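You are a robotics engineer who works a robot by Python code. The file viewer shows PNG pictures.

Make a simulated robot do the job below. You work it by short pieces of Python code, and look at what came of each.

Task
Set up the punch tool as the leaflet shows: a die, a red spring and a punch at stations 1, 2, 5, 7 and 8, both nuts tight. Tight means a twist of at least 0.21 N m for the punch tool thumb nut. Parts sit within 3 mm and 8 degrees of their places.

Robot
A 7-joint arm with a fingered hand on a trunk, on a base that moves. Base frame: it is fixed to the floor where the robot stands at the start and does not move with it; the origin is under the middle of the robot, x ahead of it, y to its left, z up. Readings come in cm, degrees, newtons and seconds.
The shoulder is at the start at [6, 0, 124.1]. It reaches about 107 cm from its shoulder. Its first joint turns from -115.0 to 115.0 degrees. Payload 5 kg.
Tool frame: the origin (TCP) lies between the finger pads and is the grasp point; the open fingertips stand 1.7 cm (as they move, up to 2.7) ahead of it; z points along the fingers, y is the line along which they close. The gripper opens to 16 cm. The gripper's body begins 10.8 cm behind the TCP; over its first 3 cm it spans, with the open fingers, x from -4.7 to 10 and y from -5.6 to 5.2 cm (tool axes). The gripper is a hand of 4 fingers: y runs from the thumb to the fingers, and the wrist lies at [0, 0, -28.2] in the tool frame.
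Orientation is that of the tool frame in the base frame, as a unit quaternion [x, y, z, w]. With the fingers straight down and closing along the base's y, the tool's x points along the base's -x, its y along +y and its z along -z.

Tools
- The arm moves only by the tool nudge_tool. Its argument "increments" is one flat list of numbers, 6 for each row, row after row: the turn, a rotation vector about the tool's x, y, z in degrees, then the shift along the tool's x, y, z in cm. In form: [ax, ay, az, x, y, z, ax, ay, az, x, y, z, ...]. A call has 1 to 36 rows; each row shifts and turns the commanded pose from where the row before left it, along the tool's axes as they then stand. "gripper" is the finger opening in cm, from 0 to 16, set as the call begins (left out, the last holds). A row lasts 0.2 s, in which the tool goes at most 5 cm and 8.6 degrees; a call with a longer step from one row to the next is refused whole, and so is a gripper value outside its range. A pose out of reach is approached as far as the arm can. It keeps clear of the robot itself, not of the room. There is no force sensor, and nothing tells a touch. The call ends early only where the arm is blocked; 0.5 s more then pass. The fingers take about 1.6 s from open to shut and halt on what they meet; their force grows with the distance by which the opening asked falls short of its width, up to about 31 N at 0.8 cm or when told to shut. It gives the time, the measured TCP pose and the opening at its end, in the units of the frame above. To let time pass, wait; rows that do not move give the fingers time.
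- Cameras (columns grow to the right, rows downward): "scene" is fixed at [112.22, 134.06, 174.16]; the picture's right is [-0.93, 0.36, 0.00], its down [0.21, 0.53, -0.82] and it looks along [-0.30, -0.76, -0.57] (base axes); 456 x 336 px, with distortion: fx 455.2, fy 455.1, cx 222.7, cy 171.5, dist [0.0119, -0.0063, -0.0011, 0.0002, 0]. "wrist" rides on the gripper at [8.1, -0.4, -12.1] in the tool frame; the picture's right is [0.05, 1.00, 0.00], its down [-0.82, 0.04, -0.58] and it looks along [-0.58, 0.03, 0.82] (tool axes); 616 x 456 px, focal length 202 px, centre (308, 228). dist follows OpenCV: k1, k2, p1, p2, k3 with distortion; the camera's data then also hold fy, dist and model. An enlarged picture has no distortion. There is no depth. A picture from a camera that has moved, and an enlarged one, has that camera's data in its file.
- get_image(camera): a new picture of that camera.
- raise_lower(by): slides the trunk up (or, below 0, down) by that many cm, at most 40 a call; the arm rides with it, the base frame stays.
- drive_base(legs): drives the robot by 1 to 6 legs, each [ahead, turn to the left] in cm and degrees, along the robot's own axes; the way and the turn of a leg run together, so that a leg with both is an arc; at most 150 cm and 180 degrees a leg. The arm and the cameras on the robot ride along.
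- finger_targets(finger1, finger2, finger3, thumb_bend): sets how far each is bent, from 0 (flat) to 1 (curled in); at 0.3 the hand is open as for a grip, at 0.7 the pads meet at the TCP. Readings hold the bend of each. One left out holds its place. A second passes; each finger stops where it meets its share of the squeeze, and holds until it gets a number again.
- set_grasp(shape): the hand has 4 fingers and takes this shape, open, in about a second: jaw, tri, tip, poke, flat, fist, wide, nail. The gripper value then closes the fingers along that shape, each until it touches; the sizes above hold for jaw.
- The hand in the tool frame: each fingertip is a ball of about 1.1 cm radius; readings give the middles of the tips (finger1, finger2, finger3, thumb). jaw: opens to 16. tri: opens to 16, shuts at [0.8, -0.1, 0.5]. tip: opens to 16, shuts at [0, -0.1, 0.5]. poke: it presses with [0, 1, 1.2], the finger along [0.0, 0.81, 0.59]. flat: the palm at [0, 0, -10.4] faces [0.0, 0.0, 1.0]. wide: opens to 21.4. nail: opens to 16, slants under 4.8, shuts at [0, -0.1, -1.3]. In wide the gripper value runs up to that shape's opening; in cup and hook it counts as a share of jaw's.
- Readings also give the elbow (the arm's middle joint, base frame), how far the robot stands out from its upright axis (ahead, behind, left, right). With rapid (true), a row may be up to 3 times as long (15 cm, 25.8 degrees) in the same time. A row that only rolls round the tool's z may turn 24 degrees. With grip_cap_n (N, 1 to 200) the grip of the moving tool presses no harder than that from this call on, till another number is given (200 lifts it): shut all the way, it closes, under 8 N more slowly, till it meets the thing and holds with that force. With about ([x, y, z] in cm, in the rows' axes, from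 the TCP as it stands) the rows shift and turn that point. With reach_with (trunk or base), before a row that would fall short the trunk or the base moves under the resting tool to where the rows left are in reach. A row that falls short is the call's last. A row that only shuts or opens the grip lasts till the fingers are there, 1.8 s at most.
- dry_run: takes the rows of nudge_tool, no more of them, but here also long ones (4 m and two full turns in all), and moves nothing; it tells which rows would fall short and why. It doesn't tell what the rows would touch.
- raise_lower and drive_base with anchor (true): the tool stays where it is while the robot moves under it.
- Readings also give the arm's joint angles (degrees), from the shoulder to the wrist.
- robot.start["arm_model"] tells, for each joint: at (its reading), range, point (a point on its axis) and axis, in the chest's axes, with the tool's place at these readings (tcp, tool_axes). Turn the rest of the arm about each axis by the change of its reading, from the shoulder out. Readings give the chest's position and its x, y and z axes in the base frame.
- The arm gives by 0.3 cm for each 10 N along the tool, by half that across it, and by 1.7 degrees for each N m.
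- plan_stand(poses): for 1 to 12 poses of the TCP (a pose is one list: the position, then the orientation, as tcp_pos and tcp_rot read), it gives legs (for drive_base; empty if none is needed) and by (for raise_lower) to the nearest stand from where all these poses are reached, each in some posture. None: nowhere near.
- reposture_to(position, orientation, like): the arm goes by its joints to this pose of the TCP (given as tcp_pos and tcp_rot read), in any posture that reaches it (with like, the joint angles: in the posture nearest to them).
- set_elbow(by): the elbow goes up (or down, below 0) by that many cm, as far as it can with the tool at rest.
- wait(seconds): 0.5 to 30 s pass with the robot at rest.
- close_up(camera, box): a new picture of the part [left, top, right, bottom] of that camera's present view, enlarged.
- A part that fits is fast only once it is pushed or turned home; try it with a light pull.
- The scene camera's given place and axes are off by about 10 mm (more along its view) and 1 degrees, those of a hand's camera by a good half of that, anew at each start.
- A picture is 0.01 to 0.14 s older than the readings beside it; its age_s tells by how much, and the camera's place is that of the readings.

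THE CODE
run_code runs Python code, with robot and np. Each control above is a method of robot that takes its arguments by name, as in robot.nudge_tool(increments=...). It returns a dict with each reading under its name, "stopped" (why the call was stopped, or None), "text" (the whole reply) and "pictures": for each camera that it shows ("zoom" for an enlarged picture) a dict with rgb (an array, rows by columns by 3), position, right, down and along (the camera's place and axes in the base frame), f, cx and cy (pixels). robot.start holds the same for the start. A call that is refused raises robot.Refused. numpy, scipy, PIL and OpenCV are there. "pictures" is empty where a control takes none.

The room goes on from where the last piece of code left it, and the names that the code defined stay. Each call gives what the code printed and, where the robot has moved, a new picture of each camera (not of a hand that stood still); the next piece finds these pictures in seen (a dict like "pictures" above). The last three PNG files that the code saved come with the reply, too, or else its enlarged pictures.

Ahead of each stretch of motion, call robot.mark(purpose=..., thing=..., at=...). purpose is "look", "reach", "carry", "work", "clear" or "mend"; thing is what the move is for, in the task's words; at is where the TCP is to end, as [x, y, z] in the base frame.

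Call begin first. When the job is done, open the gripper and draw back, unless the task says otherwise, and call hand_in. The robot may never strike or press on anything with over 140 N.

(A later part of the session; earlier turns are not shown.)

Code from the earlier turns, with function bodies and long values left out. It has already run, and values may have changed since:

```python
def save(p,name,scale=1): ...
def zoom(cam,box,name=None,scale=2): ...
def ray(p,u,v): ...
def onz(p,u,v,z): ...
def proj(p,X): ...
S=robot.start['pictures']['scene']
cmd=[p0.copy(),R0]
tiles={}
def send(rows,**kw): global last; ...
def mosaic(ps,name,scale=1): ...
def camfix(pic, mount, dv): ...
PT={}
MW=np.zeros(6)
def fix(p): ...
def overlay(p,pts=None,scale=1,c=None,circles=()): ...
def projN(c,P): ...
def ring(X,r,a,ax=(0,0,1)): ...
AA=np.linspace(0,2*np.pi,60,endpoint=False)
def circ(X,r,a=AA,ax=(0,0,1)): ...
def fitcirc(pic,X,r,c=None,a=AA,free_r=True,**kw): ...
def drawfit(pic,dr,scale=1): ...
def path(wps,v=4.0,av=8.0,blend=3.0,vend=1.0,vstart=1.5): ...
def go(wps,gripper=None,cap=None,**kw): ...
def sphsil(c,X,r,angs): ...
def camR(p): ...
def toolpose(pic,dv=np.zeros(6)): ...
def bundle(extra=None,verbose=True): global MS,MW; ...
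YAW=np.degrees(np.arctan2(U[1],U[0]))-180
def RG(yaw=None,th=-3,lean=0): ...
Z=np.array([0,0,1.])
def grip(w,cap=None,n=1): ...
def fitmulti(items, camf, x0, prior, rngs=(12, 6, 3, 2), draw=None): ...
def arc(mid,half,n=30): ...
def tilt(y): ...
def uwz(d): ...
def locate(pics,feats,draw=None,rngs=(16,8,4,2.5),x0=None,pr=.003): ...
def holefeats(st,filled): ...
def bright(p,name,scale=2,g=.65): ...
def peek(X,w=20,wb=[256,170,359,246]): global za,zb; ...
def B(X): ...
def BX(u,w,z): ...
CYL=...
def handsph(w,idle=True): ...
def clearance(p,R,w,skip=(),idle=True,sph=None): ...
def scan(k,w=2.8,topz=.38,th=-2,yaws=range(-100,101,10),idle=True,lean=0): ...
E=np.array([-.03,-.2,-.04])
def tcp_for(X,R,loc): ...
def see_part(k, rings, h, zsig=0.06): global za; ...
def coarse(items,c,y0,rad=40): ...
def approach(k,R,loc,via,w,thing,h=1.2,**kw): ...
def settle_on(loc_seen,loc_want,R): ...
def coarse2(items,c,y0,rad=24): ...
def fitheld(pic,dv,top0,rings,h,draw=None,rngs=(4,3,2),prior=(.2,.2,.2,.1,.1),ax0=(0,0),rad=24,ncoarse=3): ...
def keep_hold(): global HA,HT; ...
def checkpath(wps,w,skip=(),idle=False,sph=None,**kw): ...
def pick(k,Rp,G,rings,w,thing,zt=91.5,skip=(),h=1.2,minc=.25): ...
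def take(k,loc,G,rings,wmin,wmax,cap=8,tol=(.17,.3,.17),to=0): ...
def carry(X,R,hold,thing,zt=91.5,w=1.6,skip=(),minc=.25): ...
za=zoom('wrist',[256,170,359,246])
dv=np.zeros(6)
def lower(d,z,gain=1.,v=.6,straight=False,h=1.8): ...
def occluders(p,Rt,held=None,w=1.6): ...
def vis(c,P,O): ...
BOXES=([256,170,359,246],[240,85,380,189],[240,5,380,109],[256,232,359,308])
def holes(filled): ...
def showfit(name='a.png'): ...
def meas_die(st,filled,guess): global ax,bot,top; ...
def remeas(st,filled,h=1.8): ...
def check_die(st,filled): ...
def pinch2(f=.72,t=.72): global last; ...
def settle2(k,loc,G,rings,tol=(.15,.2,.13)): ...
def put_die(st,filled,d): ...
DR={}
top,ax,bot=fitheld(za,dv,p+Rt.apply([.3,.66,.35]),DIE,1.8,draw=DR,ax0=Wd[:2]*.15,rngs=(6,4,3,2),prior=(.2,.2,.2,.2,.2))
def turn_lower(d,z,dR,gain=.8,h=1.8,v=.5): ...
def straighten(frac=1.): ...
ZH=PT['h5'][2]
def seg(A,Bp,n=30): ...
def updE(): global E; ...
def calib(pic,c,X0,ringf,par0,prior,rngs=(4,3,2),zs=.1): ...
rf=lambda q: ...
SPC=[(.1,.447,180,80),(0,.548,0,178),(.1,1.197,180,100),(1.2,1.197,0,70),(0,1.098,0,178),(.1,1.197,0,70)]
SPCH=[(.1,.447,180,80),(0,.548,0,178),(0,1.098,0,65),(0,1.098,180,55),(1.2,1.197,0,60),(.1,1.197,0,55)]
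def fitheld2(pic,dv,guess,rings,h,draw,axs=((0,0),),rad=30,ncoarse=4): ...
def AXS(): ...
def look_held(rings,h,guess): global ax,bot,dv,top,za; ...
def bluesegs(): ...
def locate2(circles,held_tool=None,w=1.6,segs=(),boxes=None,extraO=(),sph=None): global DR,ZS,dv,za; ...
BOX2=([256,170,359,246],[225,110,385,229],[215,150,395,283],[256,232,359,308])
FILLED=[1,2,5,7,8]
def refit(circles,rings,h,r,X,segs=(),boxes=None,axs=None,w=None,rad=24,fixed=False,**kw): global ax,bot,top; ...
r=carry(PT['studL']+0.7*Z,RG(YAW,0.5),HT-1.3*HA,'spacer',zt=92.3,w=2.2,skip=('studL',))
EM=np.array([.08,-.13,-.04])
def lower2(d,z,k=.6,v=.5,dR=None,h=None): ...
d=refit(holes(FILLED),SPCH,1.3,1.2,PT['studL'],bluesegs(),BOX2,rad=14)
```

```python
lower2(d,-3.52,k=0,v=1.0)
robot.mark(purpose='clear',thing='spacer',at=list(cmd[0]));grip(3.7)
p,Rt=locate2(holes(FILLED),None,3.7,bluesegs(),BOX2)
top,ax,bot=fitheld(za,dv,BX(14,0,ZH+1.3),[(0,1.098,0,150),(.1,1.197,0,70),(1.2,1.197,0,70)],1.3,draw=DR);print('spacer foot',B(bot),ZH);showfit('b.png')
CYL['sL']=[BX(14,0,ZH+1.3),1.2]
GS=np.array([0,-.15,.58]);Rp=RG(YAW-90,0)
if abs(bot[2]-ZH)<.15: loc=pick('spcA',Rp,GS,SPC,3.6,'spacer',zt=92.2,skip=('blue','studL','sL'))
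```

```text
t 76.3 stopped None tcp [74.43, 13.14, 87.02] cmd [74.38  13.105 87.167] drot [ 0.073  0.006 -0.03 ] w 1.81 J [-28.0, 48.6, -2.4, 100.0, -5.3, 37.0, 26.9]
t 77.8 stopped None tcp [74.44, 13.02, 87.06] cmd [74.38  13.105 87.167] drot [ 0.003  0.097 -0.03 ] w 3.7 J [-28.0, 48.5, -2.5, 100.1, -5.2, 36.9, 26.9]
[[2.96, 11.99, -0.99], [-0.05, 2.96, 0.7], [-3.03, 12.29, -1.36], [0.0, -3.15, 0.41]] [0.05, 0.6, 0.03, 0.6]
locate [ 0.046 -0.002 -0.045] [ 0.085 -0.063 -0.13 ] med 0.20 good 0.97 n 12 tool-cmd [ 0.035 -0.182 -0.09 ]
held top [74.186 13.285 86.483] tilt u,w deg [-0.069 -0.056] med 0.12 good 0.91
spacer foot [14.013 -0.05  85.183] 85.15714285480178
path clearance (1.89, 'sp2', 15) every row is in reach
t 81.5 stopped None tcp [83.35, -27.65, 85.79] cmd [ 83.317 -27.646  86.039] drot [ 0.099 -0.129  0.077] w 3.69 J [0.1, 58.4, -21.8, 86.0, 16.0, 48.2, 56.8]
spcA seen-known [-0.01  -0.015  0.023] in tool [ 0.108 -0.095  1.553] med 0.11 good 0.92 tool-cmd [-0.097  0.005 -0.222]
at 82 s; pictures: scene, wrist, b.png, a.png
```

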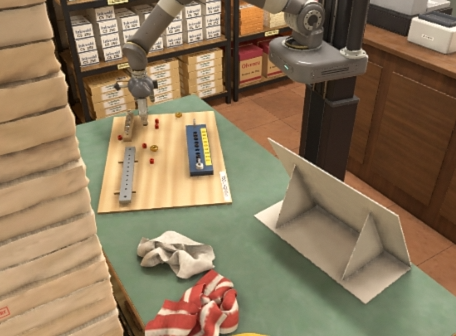

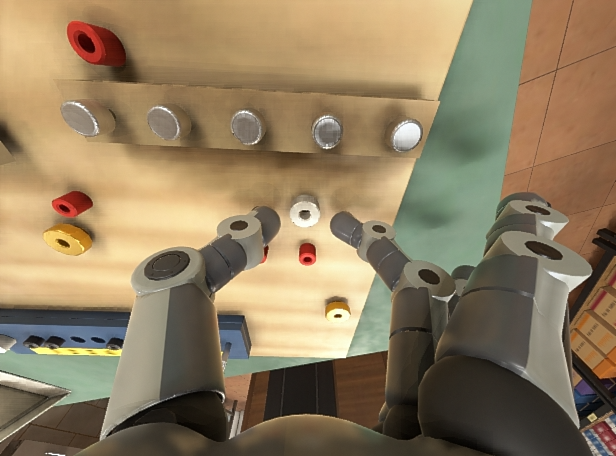

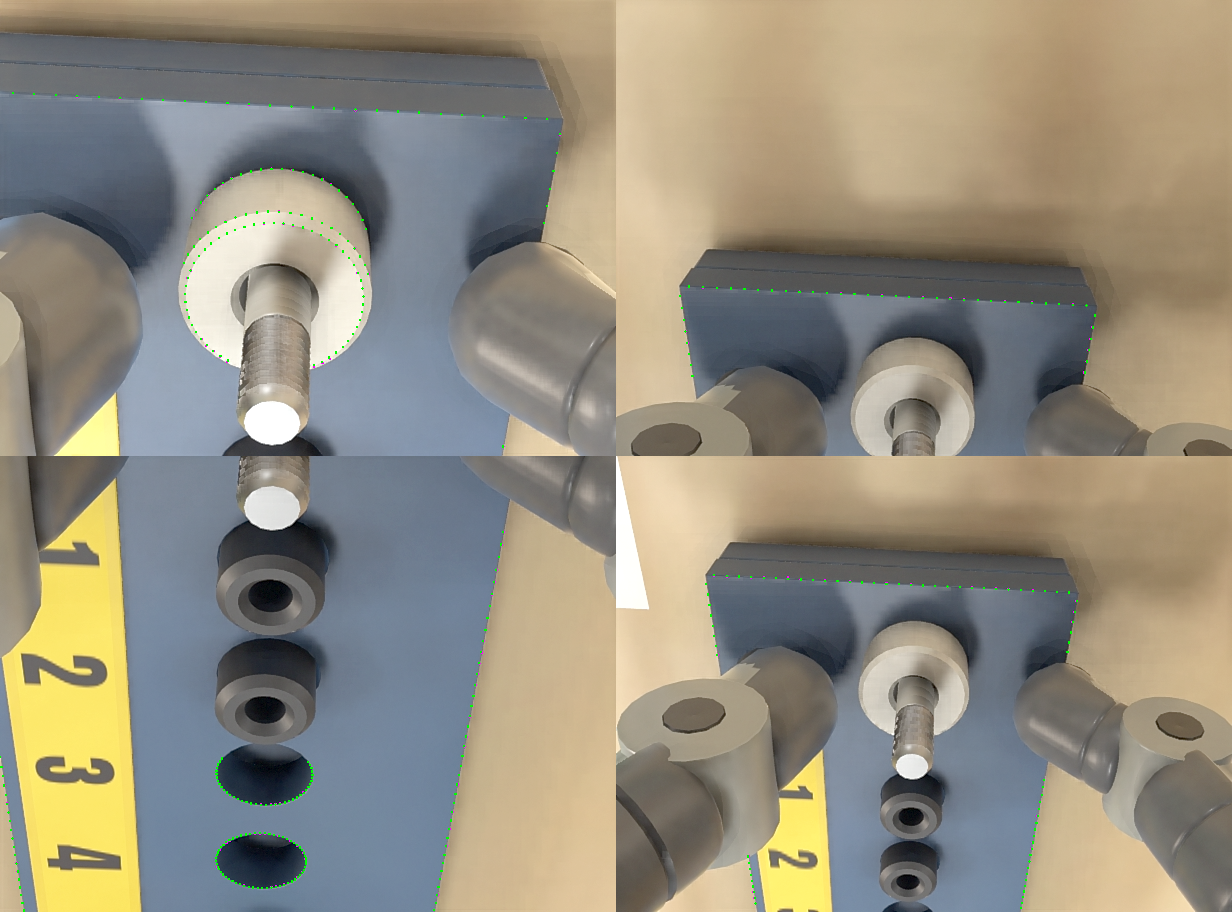

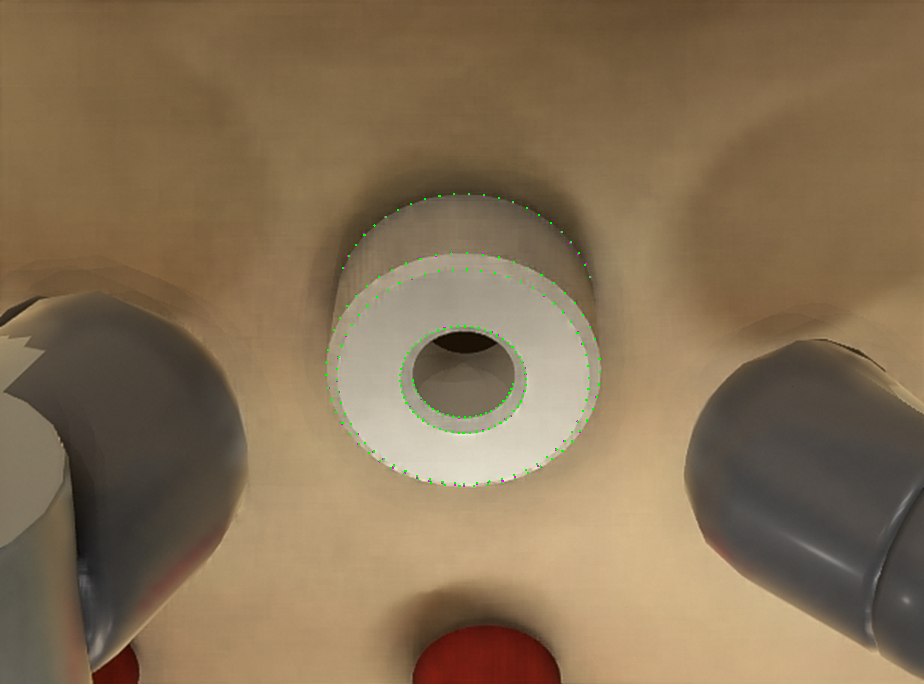

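```python
tiles['w4']=[zoom('wrist',b) for b in([45,85,148,161],[130,85,233,161],[205,90,308,166],[295,95,398,171],[350,95,453,171],[45,10,148,86])]
tiles['w4loc']=loc.copy()
mosaic([overlay(t) for t in tiles['w4'][:2]+tiles['w4'][4:]],'b.png')
GS=np.array([0,-.12,.55]);loc=settle2('spcA',loc,GS,SPC,tol=(.18,.25,.13))
r=grip(0,8);g=look_held(SPCH,1.3,loc+[0,-.1,-.08])
```

```text
t 82.4 stopped None tcp [83.55, -27.47, 85.05] cmd [ 83.395 -27.687  85.036] drot [ 0.114 -0.015  0.077] w 3.69 J [0.3, 59.4, -21.5, 85.2, 16.4, 47.7, 56.9]
spcA seen-known [-0.02   0.036  0.04 ] in tool [-0.025  0.004  0.728] med 0.13 good 0.88 tool-cmd [ 0.024  0.088 -0.027]
t 82.8 stopped None tcp [83.25, -27.67, 84.9] cmd [ 83.353 -27.772  84.902] drot [ 0.114 -0.015  0.077] w 3.69 J [0.4, 59.5, -21.4, 85.5, 16.6, 47.4, 56.8]
spcA seen-known [-0.078  0.048  0.117] in tool [ 0.073 -0.122  0.578] med 0.12 good 0.90 tool-cmd [-0.066  0.017  0.034]
t 84.5 stopped None tcp [83.27, -27.66, 84.92] cmd [ 83.353 -27.772  84.902] drot [ 0.114 -0.015  0.077] w 1.99 J [0.4, 59.5, -21.4, 85.5, 16.6, 47.4, 56.8]
[[3.05, 10.99, -0.3], [-0.01, 2.02, 0.54], [-2.94, 11.07, -0.29], [0.08, -2.1, 0.46]] [0.15, 0.65, 0.15, 0.66]
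held top [ 83.398 -27.832  84.399] tilt u,w deg [-0.122  0.199] med 0.11 good 0.90
in tool [0.11  0.059 0.554]
at 85 s; pictures: scene, wrist, b.png, a.png
```

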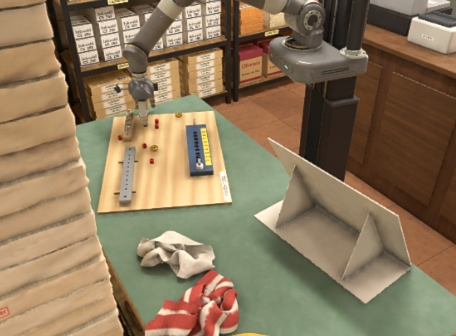

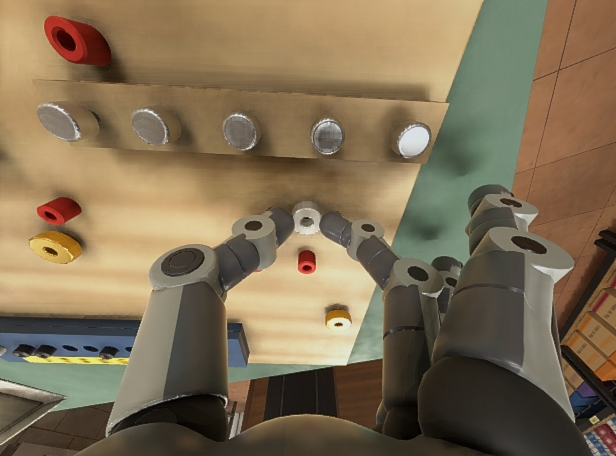

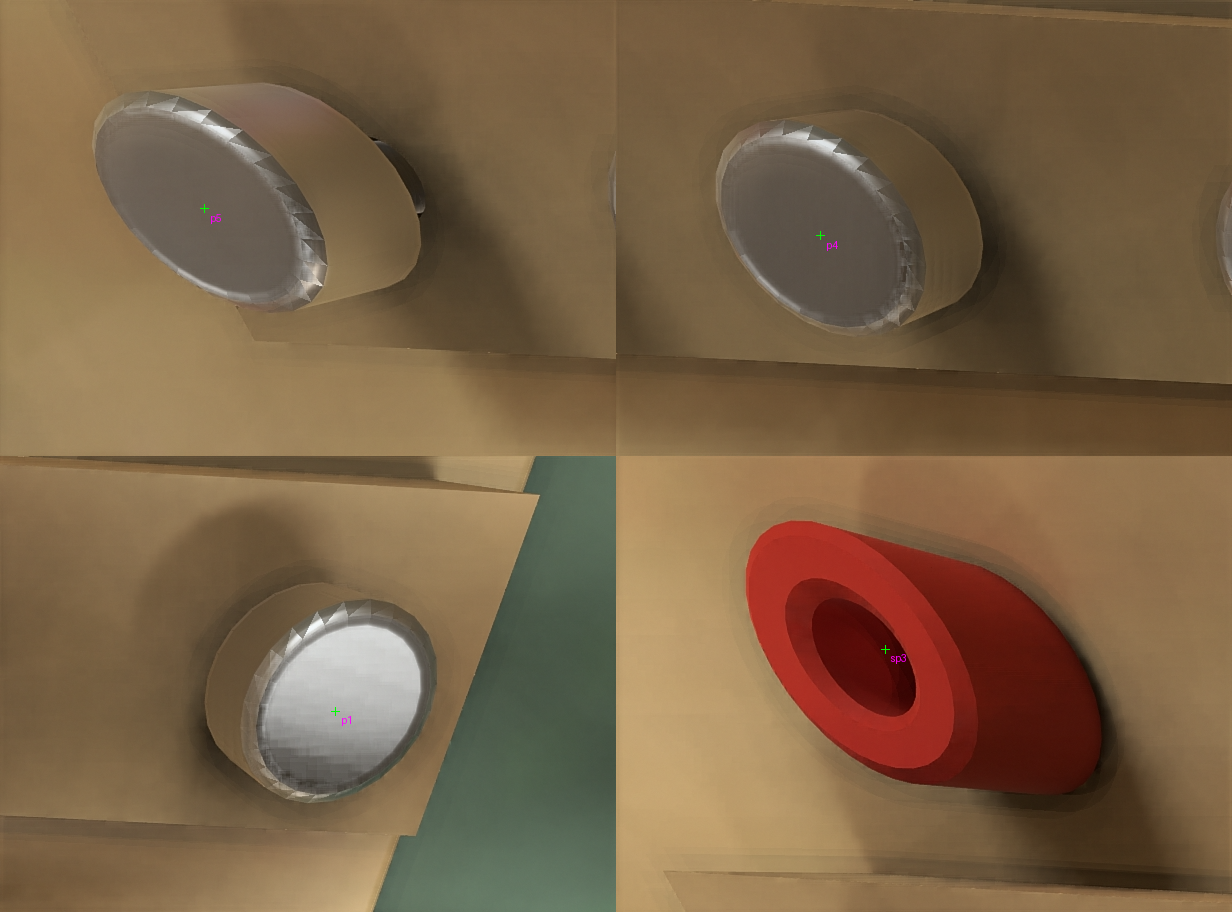

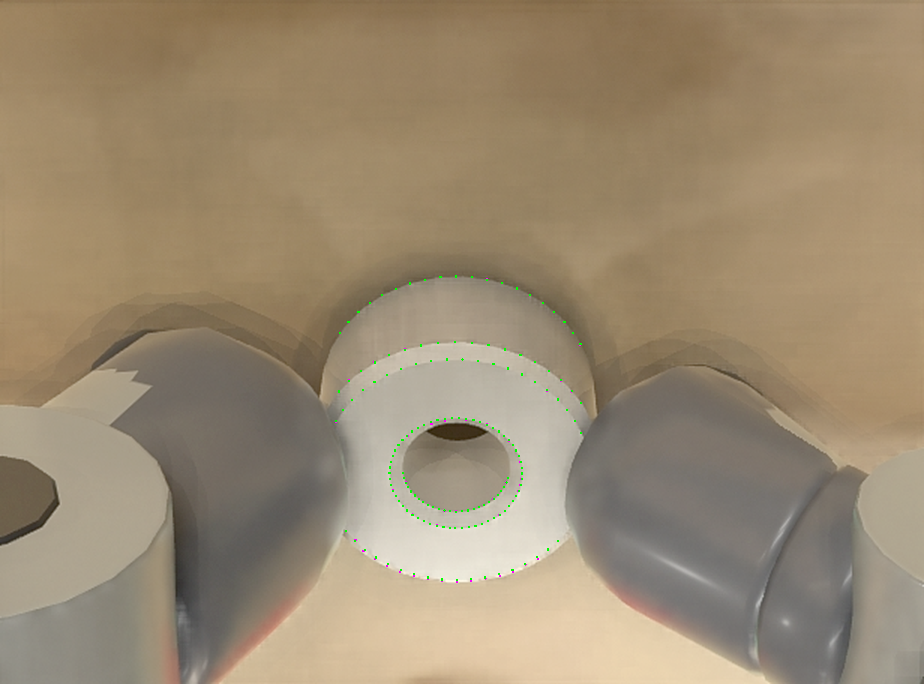

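```python
CYL.pop('spcA')
def carry(X,R,hold,thing,zt=91.5,w=1.6,skip=(),sph=None):
    global E
    E=EM.copy();tgt=tcp_for(X,R,hold);up=cmd[0].copy();up[2]=zt
    wps=[(up,cmd[1]),(np.r_[tgt[:2],max(zt,tgt[2]+1)],R),(tgt,R)];kw=dict(vstart=.9,vend=.7,blend=2.5)
    c=checkpath(wps,w,skip=skip,sph=sph,**kw)
    robot.mark(purpose='carry',thing=thing,at=list(tgt));r=go(wps,**kw);assert not r['stopped'];return r
r=carry(PT['studR']+0.7*Z,RG(YAW,0),HT-1.3*HA,'spacer',zt=92.3,w=2.2,skip=('studR',))
BOX3=([256,170,359,246],[225,70,385,189],[215,150,395,283],[235,0,385,111])
d=refit(holes(FILLED),SPCH,1.3,1.2,PT['studR'],bluesegs(),BOX3,AXS(),rad=30)
```

```text
path clearance (3.06, 'sp2', 0) every row is in reach
t 88.4 stopped None tcp [66.82, -13.84, 91.46] cmd [ 66.826 -13.749  91.451] drot [-0.182 -0.139 -0.121] w 0.0 J [1.8, 32.7, -1.8, 125.2, -4.1, 25.5, 1.7]
locate [ 0.086 -0.081  0.024] [ 0.015 -0.038 -0.236] med 0.14 good 0.99 n 13 tool-cmd [ 0.006 -0.188 -0.039]
held top [ 67.412 -13.687  90.618] tilt u,w deg [ -7.32  -16.929] med 0.59 good 0.14
top in tool [0.393 0.496 0.794] bottom - place (u,w,z) [0.372 0.763 0.53 ]
at 88 s; pictures: scene, wrist, a.png
```

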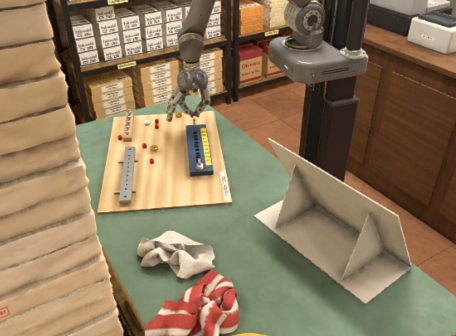

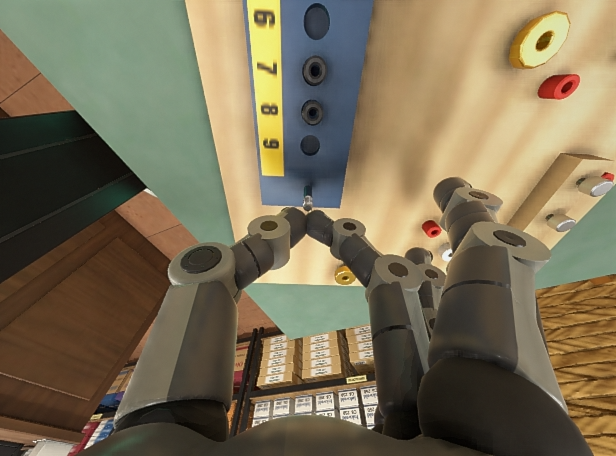

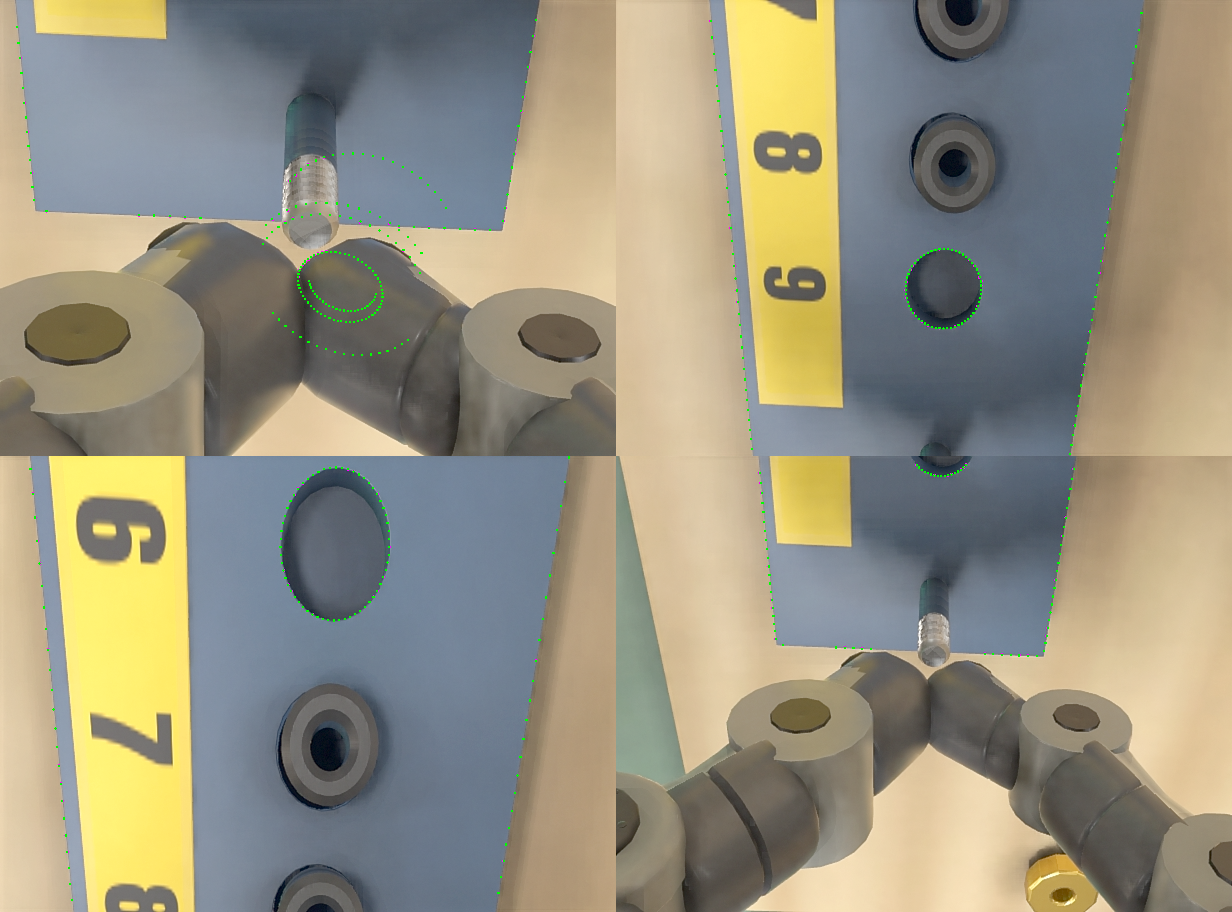

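```python
sA=zoom('scene',[100,105,176,161]);save(overlay(sA,{k:PT[k] for k in('spcA','sp1','sp2','sp3','p1','p2','p3','p4','p5','sp4','nutB','gR')},2),'a.png')
wA=zoom('wrist',[405,205,508,281]);save(overlay(wA,{k:PT[k] for k in('spcA','sp1','sp2')},1.5),'b.png')
sB=zoom('scene',[132,111,166,136]);save(sB,'c.png',2)
```

```text
at 88 s; pictures: a.png, b.png, c.png
```

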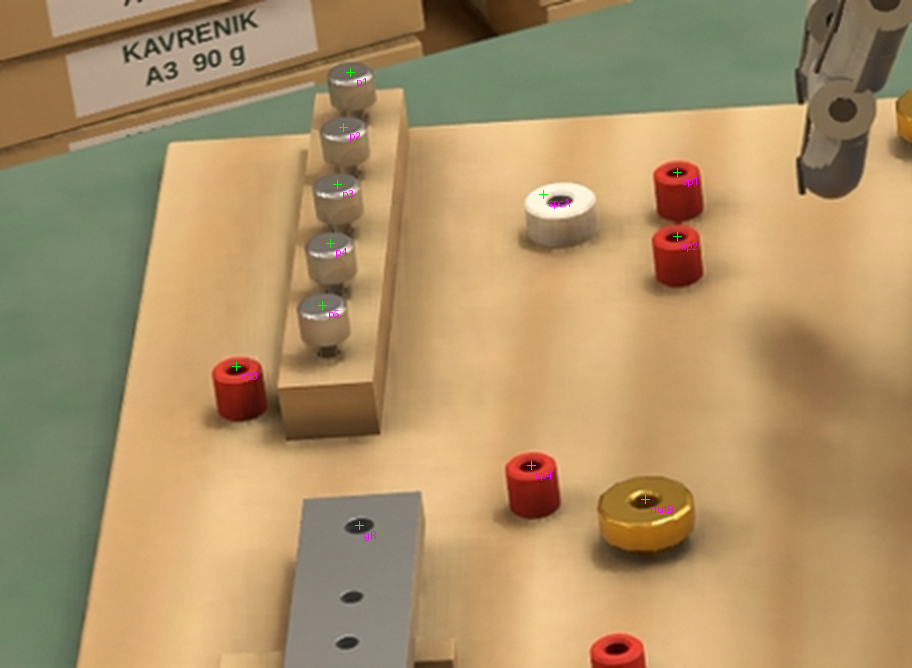

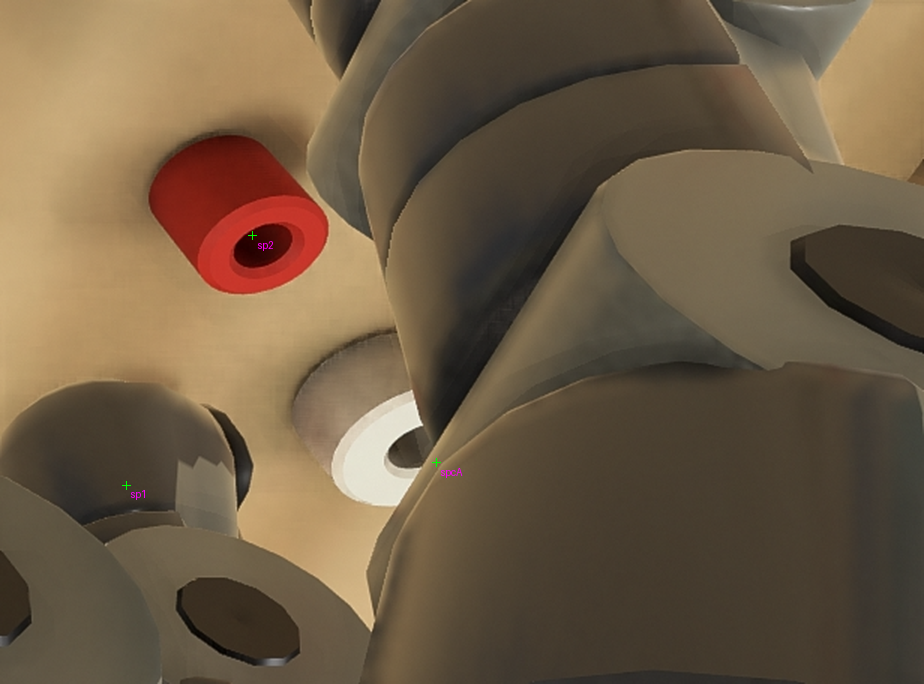

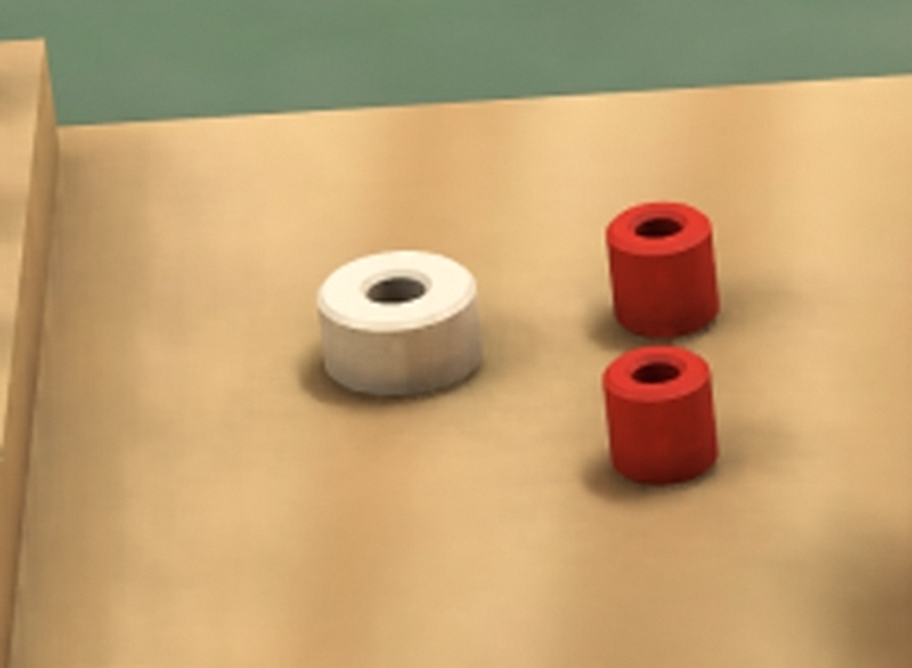

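```python
cS=fix(sA);X,rr,e,q=fitcirc(sA,onz(cS,560/2,201/2,84.26),1.1,rngs=(3,2));print(X,rr,e,q,B(X));PT['spcA']=X;CYL['spcA']=[X.copy(),1.2]
Rp=RG(YAW-90,0);tgt=PT['spcA']+4.2*Z-EM
robot.mark(purpose='mend',thing='spacer',at=list(tgt))
r=robot.set_grasp(shape='nail');last=r;print(r['fingertips'],r['bend'],r['gripper_width'])
wps=[(np.r_[tgt[:2],92.],Rp),(tgt+1.5*Z,Rp)];checkpath(wps,8,skip=('studR',))
r=go(wps,gripper=3.4);print(r['fingertips'],r['bend'])
loc=see_part('spcA',SPC,0)
u,v=proj(fix(S),np.array(r['tcp_pos']));zb=zoom('scene',[u-38,v-34,u+38,v+22]);bright(zb,'b.png',2)
```

```text
[ 82.973 -26.884  84.26 ] 1.196402513953426 0.21288506823225226 1.0 [-22.52   18.822  84.26 ]
[[3.04, 12.38, -1.41], [-0.01, 8.77, 0.81], [-2.94, 12.13, -1.03], [-0.06, -8.31, 0.83]] [0.03, 0.32, 0.04, 0.31] 15.97
path clearance (4.6, 'blue', 0) every row is in reach
t 92.6 stopped None tcp [82.87, -26.64, 90.02] cmd [ 82.893 -26.754  90.   ] drot [ 0.084 -0.242 -0.165] w 3.51 J [-2.5, 53.8, -24.2, 88.6, 14.9, 51.4, 56.3]
[[3.04, 12.51, -1.49], [0.01, 2.72, -1.17], [-2.95, 12.35, -1.34], [-0.04, -2.93, -1.4]] [0.01, 0.67, 0.01, 0.52]
spcA seen-known [-0.18   0.062  0.091] in tool [0.192 0.189 5.657] med 0.09 good 0.99 tool-cmd [-0.018 -0.099  0.009]
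at 93 s; pictures: scene, wrist, a.png, b.png
```

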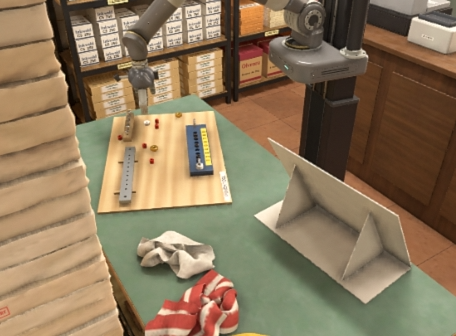

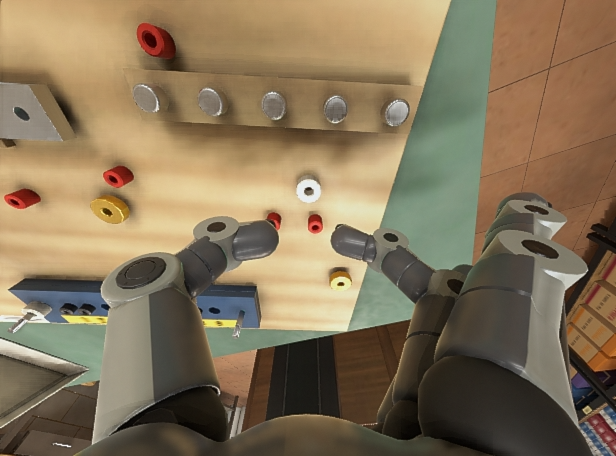

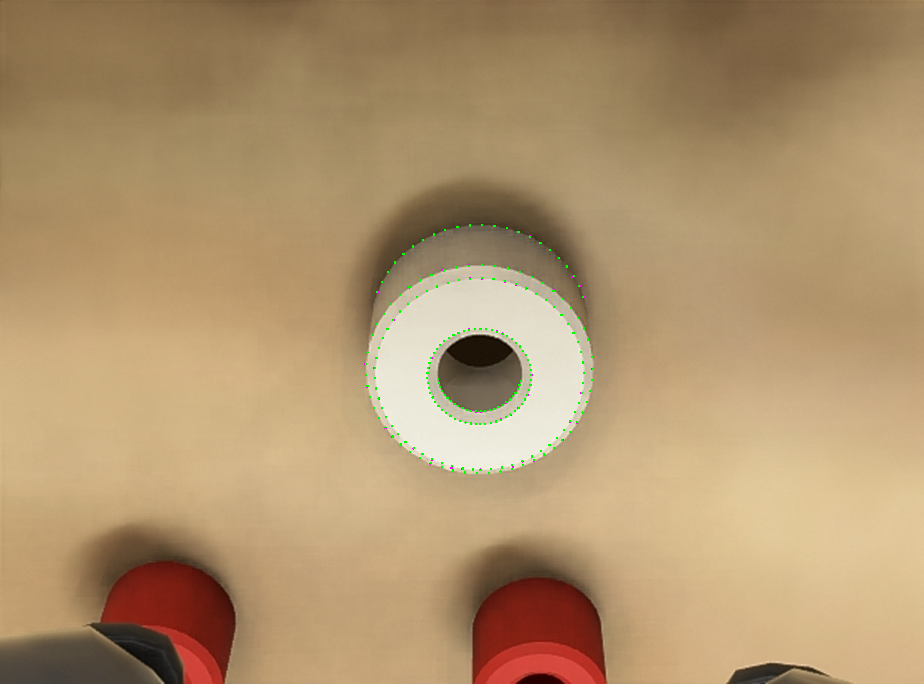

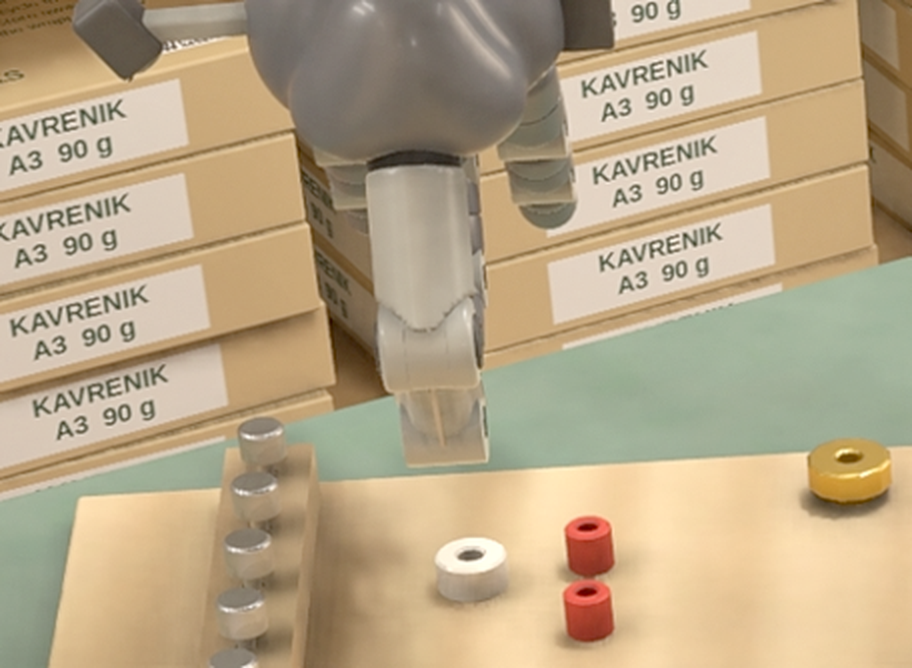

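```python
zf2=zoom('wrist',[190,170,430,330]);c=fix(zf2);p,Rt=toolpose(zf2);dr=[]
for l,r0 in(([0,2.72,-1.17],1.07),([0,-2.93,-1.4],1.24)): dr.append((projN(c,sphsil(c,p+Rt.apply(l),r0,np.linspace(0,360,60))[0]),np.zeros((0,2))))
bright(drawfit(zf2,dr,2),'a.png',1)
zf3=zoom('wrist',[255,200,358,276]);bright(zf3,'b.png',2)
# points on the plane x=0 of the tool
def on_tool_x(pic,u,v,x=0):
    c=fix(pic);p,Rt=toolpose(pic);o,d=ray(c,u,v);o=Rt.inv().apply(o-p);d=Rt.inv().apply(d);return o+d*(x-o[0])/d[0]
```

```text
at 93 s; pictures: a.png, b.png
```

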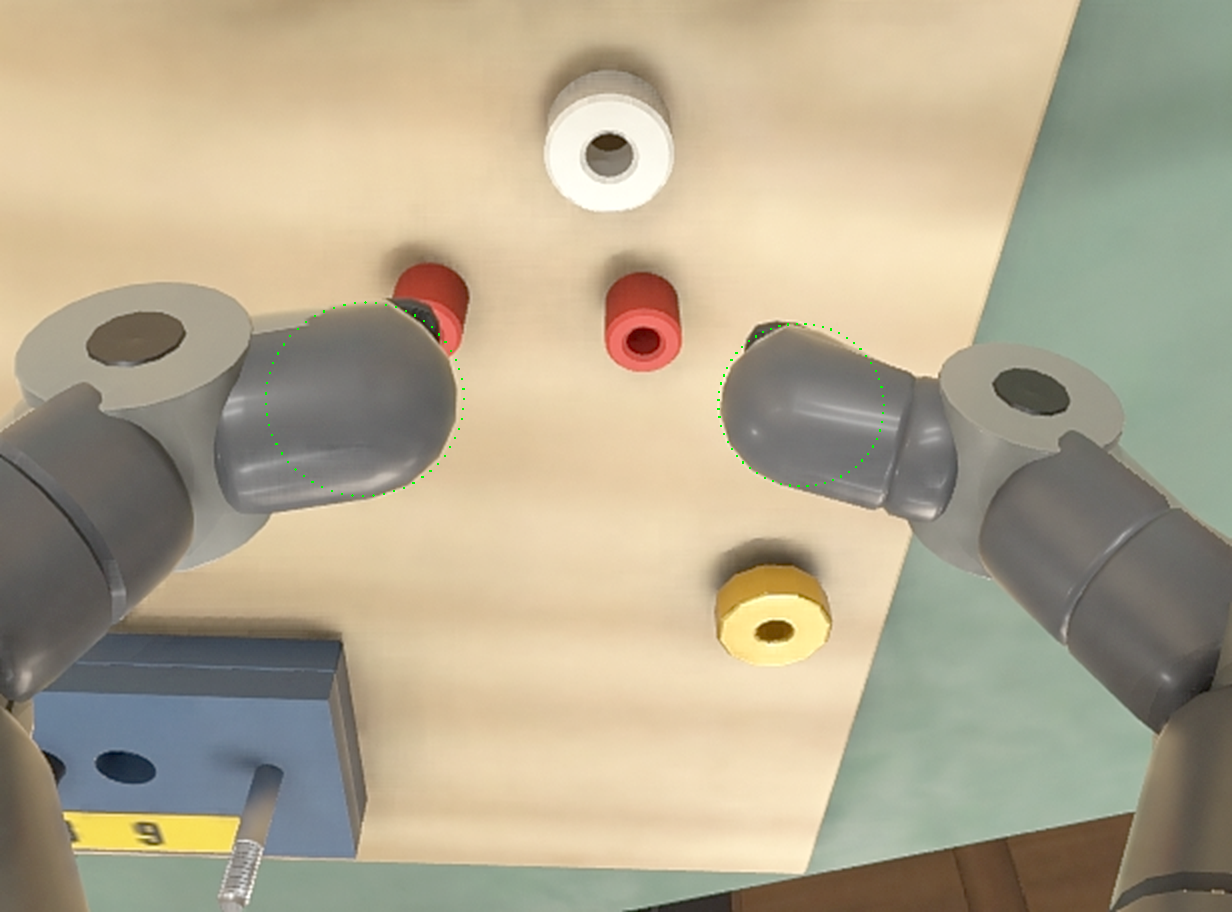

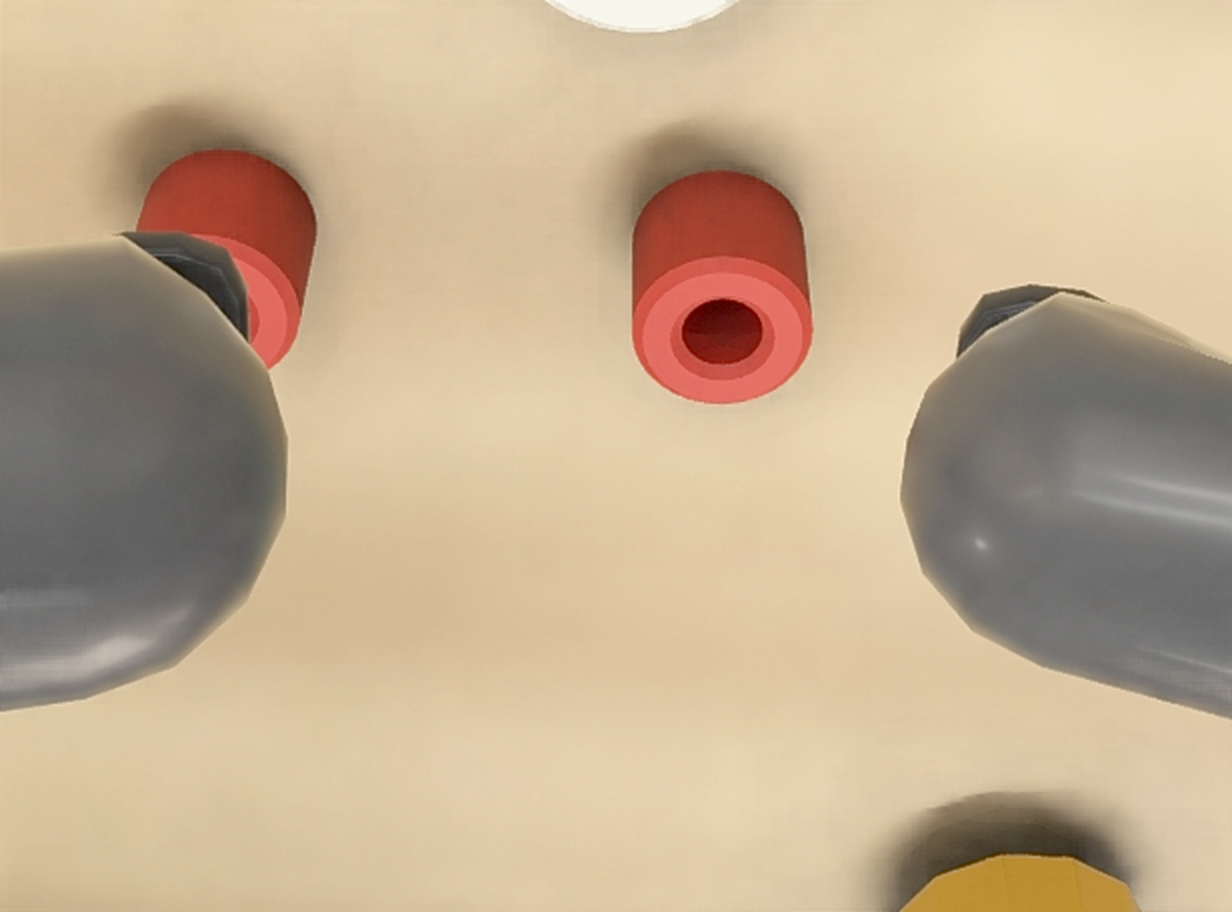

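```python
p,Rt=toolpose(za);Xs=p+Rt.apply(loc)
GN_=np.array([0,-.03,-1.43]);Rp=RG(YAW-90,-1)
t=cmd[0]+cmd[1].apply(loc)-Rp.apply(GN_)
r=go([(t+2.5*Z,Rp),(t+.6*Z,Rp)],vend=.6,blend=1);loc=see_part('spcA',SPC,0)
settle_on(GN_+(loc-GN_)*[.8,.8,1]+[0,0,.05],GN_,cmd[1]);loc=see_part('spcA',SPC,0);print(last['fingertips'])
```

```text
t 93.8 stopped None tcp [83.08, -26.9, 83.41] cmd [ 83.015 -27.04   83.514] drot [ 0.16  -0.235 -0.167] w 3.51 J [-1.5, 60.9, -22.5, 85.7, 18.1, 46.1, 57.4]
spcA seen-known [-0.01   0.164  0.029] in tool [-0.082  0.014 -0.784] med 0.13 good 0.88 tool-cmd [ 0.189  0.087 -0.01 ]
t 94.5 stopped None tcp [83.07, -26.98, 82.72] cmd [ 82.94  -27.069  82.819] drot [ 0.175 -0.121 -0.166] w 3.51 J [-1.2, 61.5, -22.2, 85.7, 18.7, 45.3, 57.3]
spcA seen-known [-0.132  0.086 -0.002] in tool [-0.036 -0.02  -1.469] med 0.14 good 0.89 tool-cmd [ 0.102 -0.013 -0.03 ]
[[3.04, 12.51, -1.49], [0.01, 2.72, -1.17], [-2.95, 12.35, -1.34], [-0.04, -2.93, -1.4]]
at 94 s; pictures: scene, wrist, a.png
```

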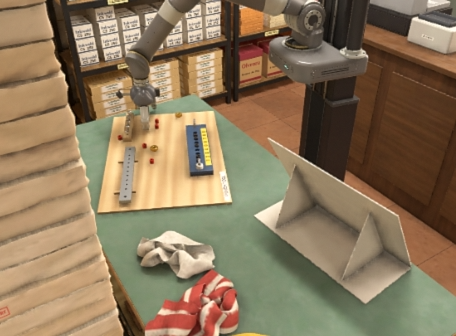

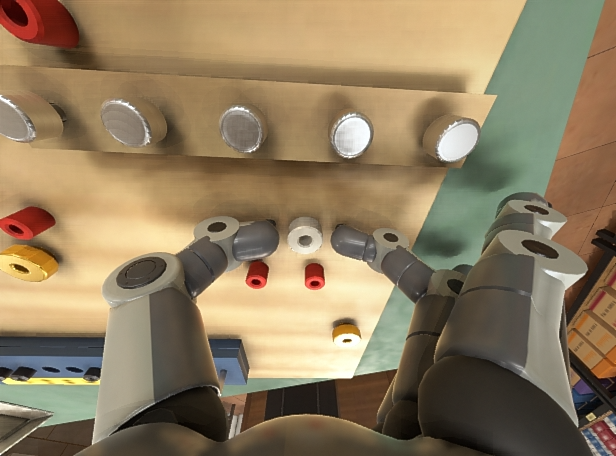

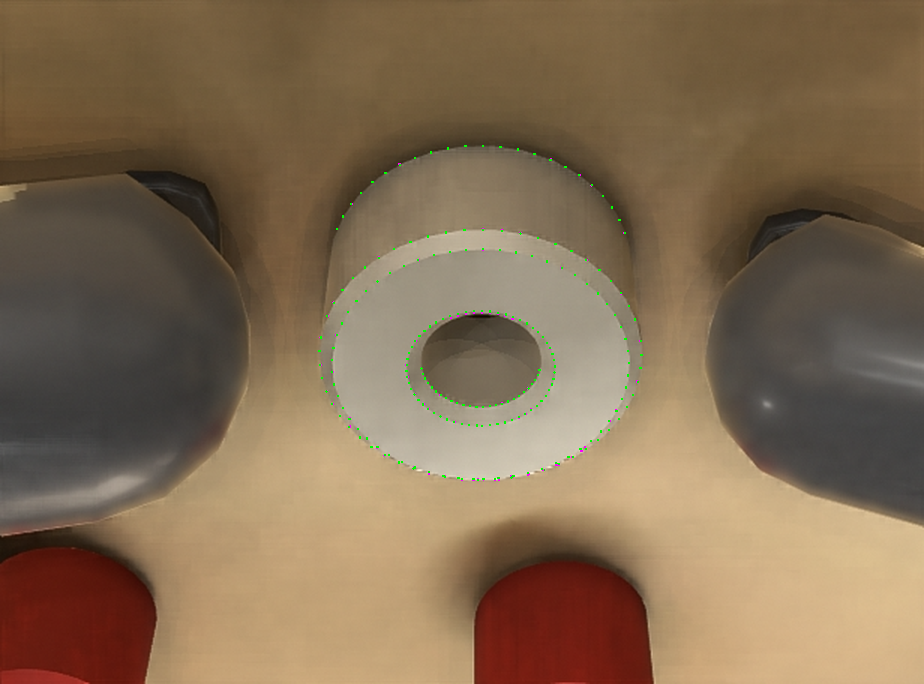

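```python
go([(cmd[0]-.1*Z,cmd[1])],v=.3,vstart=.3,vend=.3)
r=grip(0,6)
WB=[256,192,359,268]
def look_held(rings,h,guess,box=[256,170,359,246]):
    global za,dv,top,ax,bot
    za=zoom('wrist',box);dr={};dv=np.zeros(6);p,Rt=toolpose(za)
    top,ax,bot=fitheld2(za,dv,guess,rings,h,dr,AXS())
    g=Rt.inv().apply(top-p);print('in tool',g);bright(drawfit(za,dr[id(za)],1.5),'a.png',1);keep_hold();return g
g=look_held(SPCH,1.3,loc+[0,0,-.08],WB)
```

```text
t 94.9 stopped None tcp [83.09, -26.88, 82.77] cmd [ 82.94  -27.069  82.719] drot [ 0.175 -0.121 -0.166] w 3.54 J [-1.1, 61.6, -22.1, 85.6, 18.7, 45.2, 57.3]
t 95.6 stopped None tcp [83.07, -26.87, 82.7] cmd [ 82.94  -27.069  82.719] drot [ 0.417 -0.037 -0.166] w 2.41 J [-1.1, 61.6, -22.0, 85.6, 18.8, 45.2, 57.2]
[[3.04, 12.51, -1.49], [0.0, 1.98, -1.19], [-2.95, 12.35, -1.34], [0.01, -2.67, -1.35]] [0.01, 0.71, 0.01, 0.53]
held top [ 83.126 -26.62   84.377] tilt u,w deg [0.156 0.046] med 0.13 good 0.90
in tool [-0.05  -0.23  -1.559]
at 96 s; pictures: scene, wrist, a.png
```

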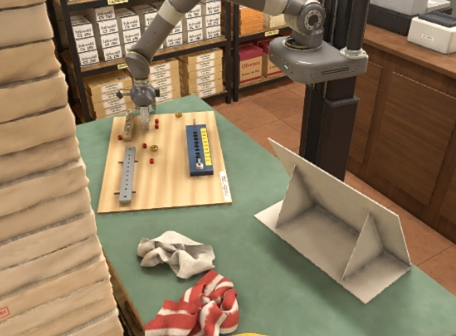

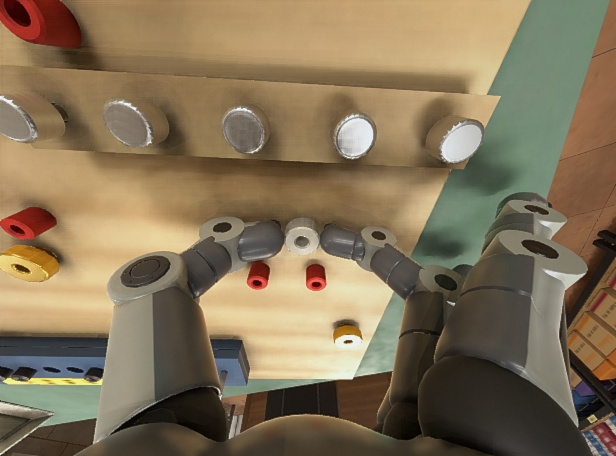

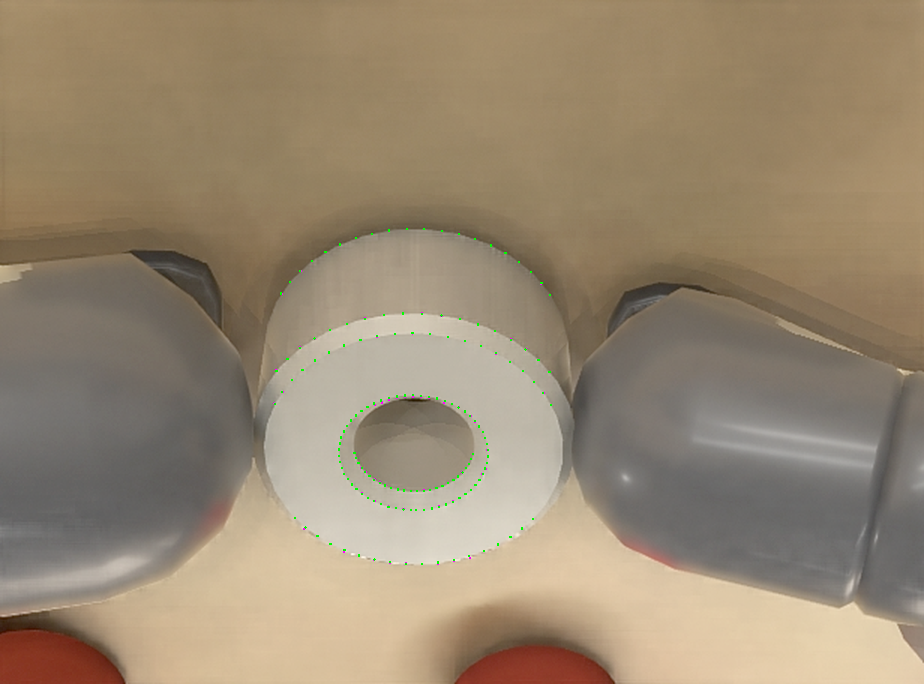

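```python
robot.mark(purpose='carry',thing='spacer',at=list(cmd[0]+3*Z))
r=send([[0]*6]*2+path([(cmd[0]+3*Z,cmd[1])],v=.8,vstart=.5,vend=.8));print(r['fingertips'],r['bend'])
g=look_held(SPCH,1.3,g,WB)
```

```text
t 97.4 stopped None tcp [82.85, -27.04, 85.56] cmd [ 82.94  -27.069  85.719] drot [ 0.062 -0.106 -0.166] w 1.7 J [-1.9, 58.5, -23.2, 87.1, 17.3, 47.3, 57.1]
[[3.02, 9.83, 0.23], [0.0, 1.72, -1.14], [-3.03, 9.72, 0.4], [-0.05, -2.46, -1.37]] [0.24, 0.72, 0.24, 0.54]
held top [ 82.96  -26.769  87.149] tilt u,w deg [-0.876  0.136] med 0.14 good 0.83
in tool [-0.054 -0.27  -1.554]
at 97 s; pictures: scene, wrist, a.png
```

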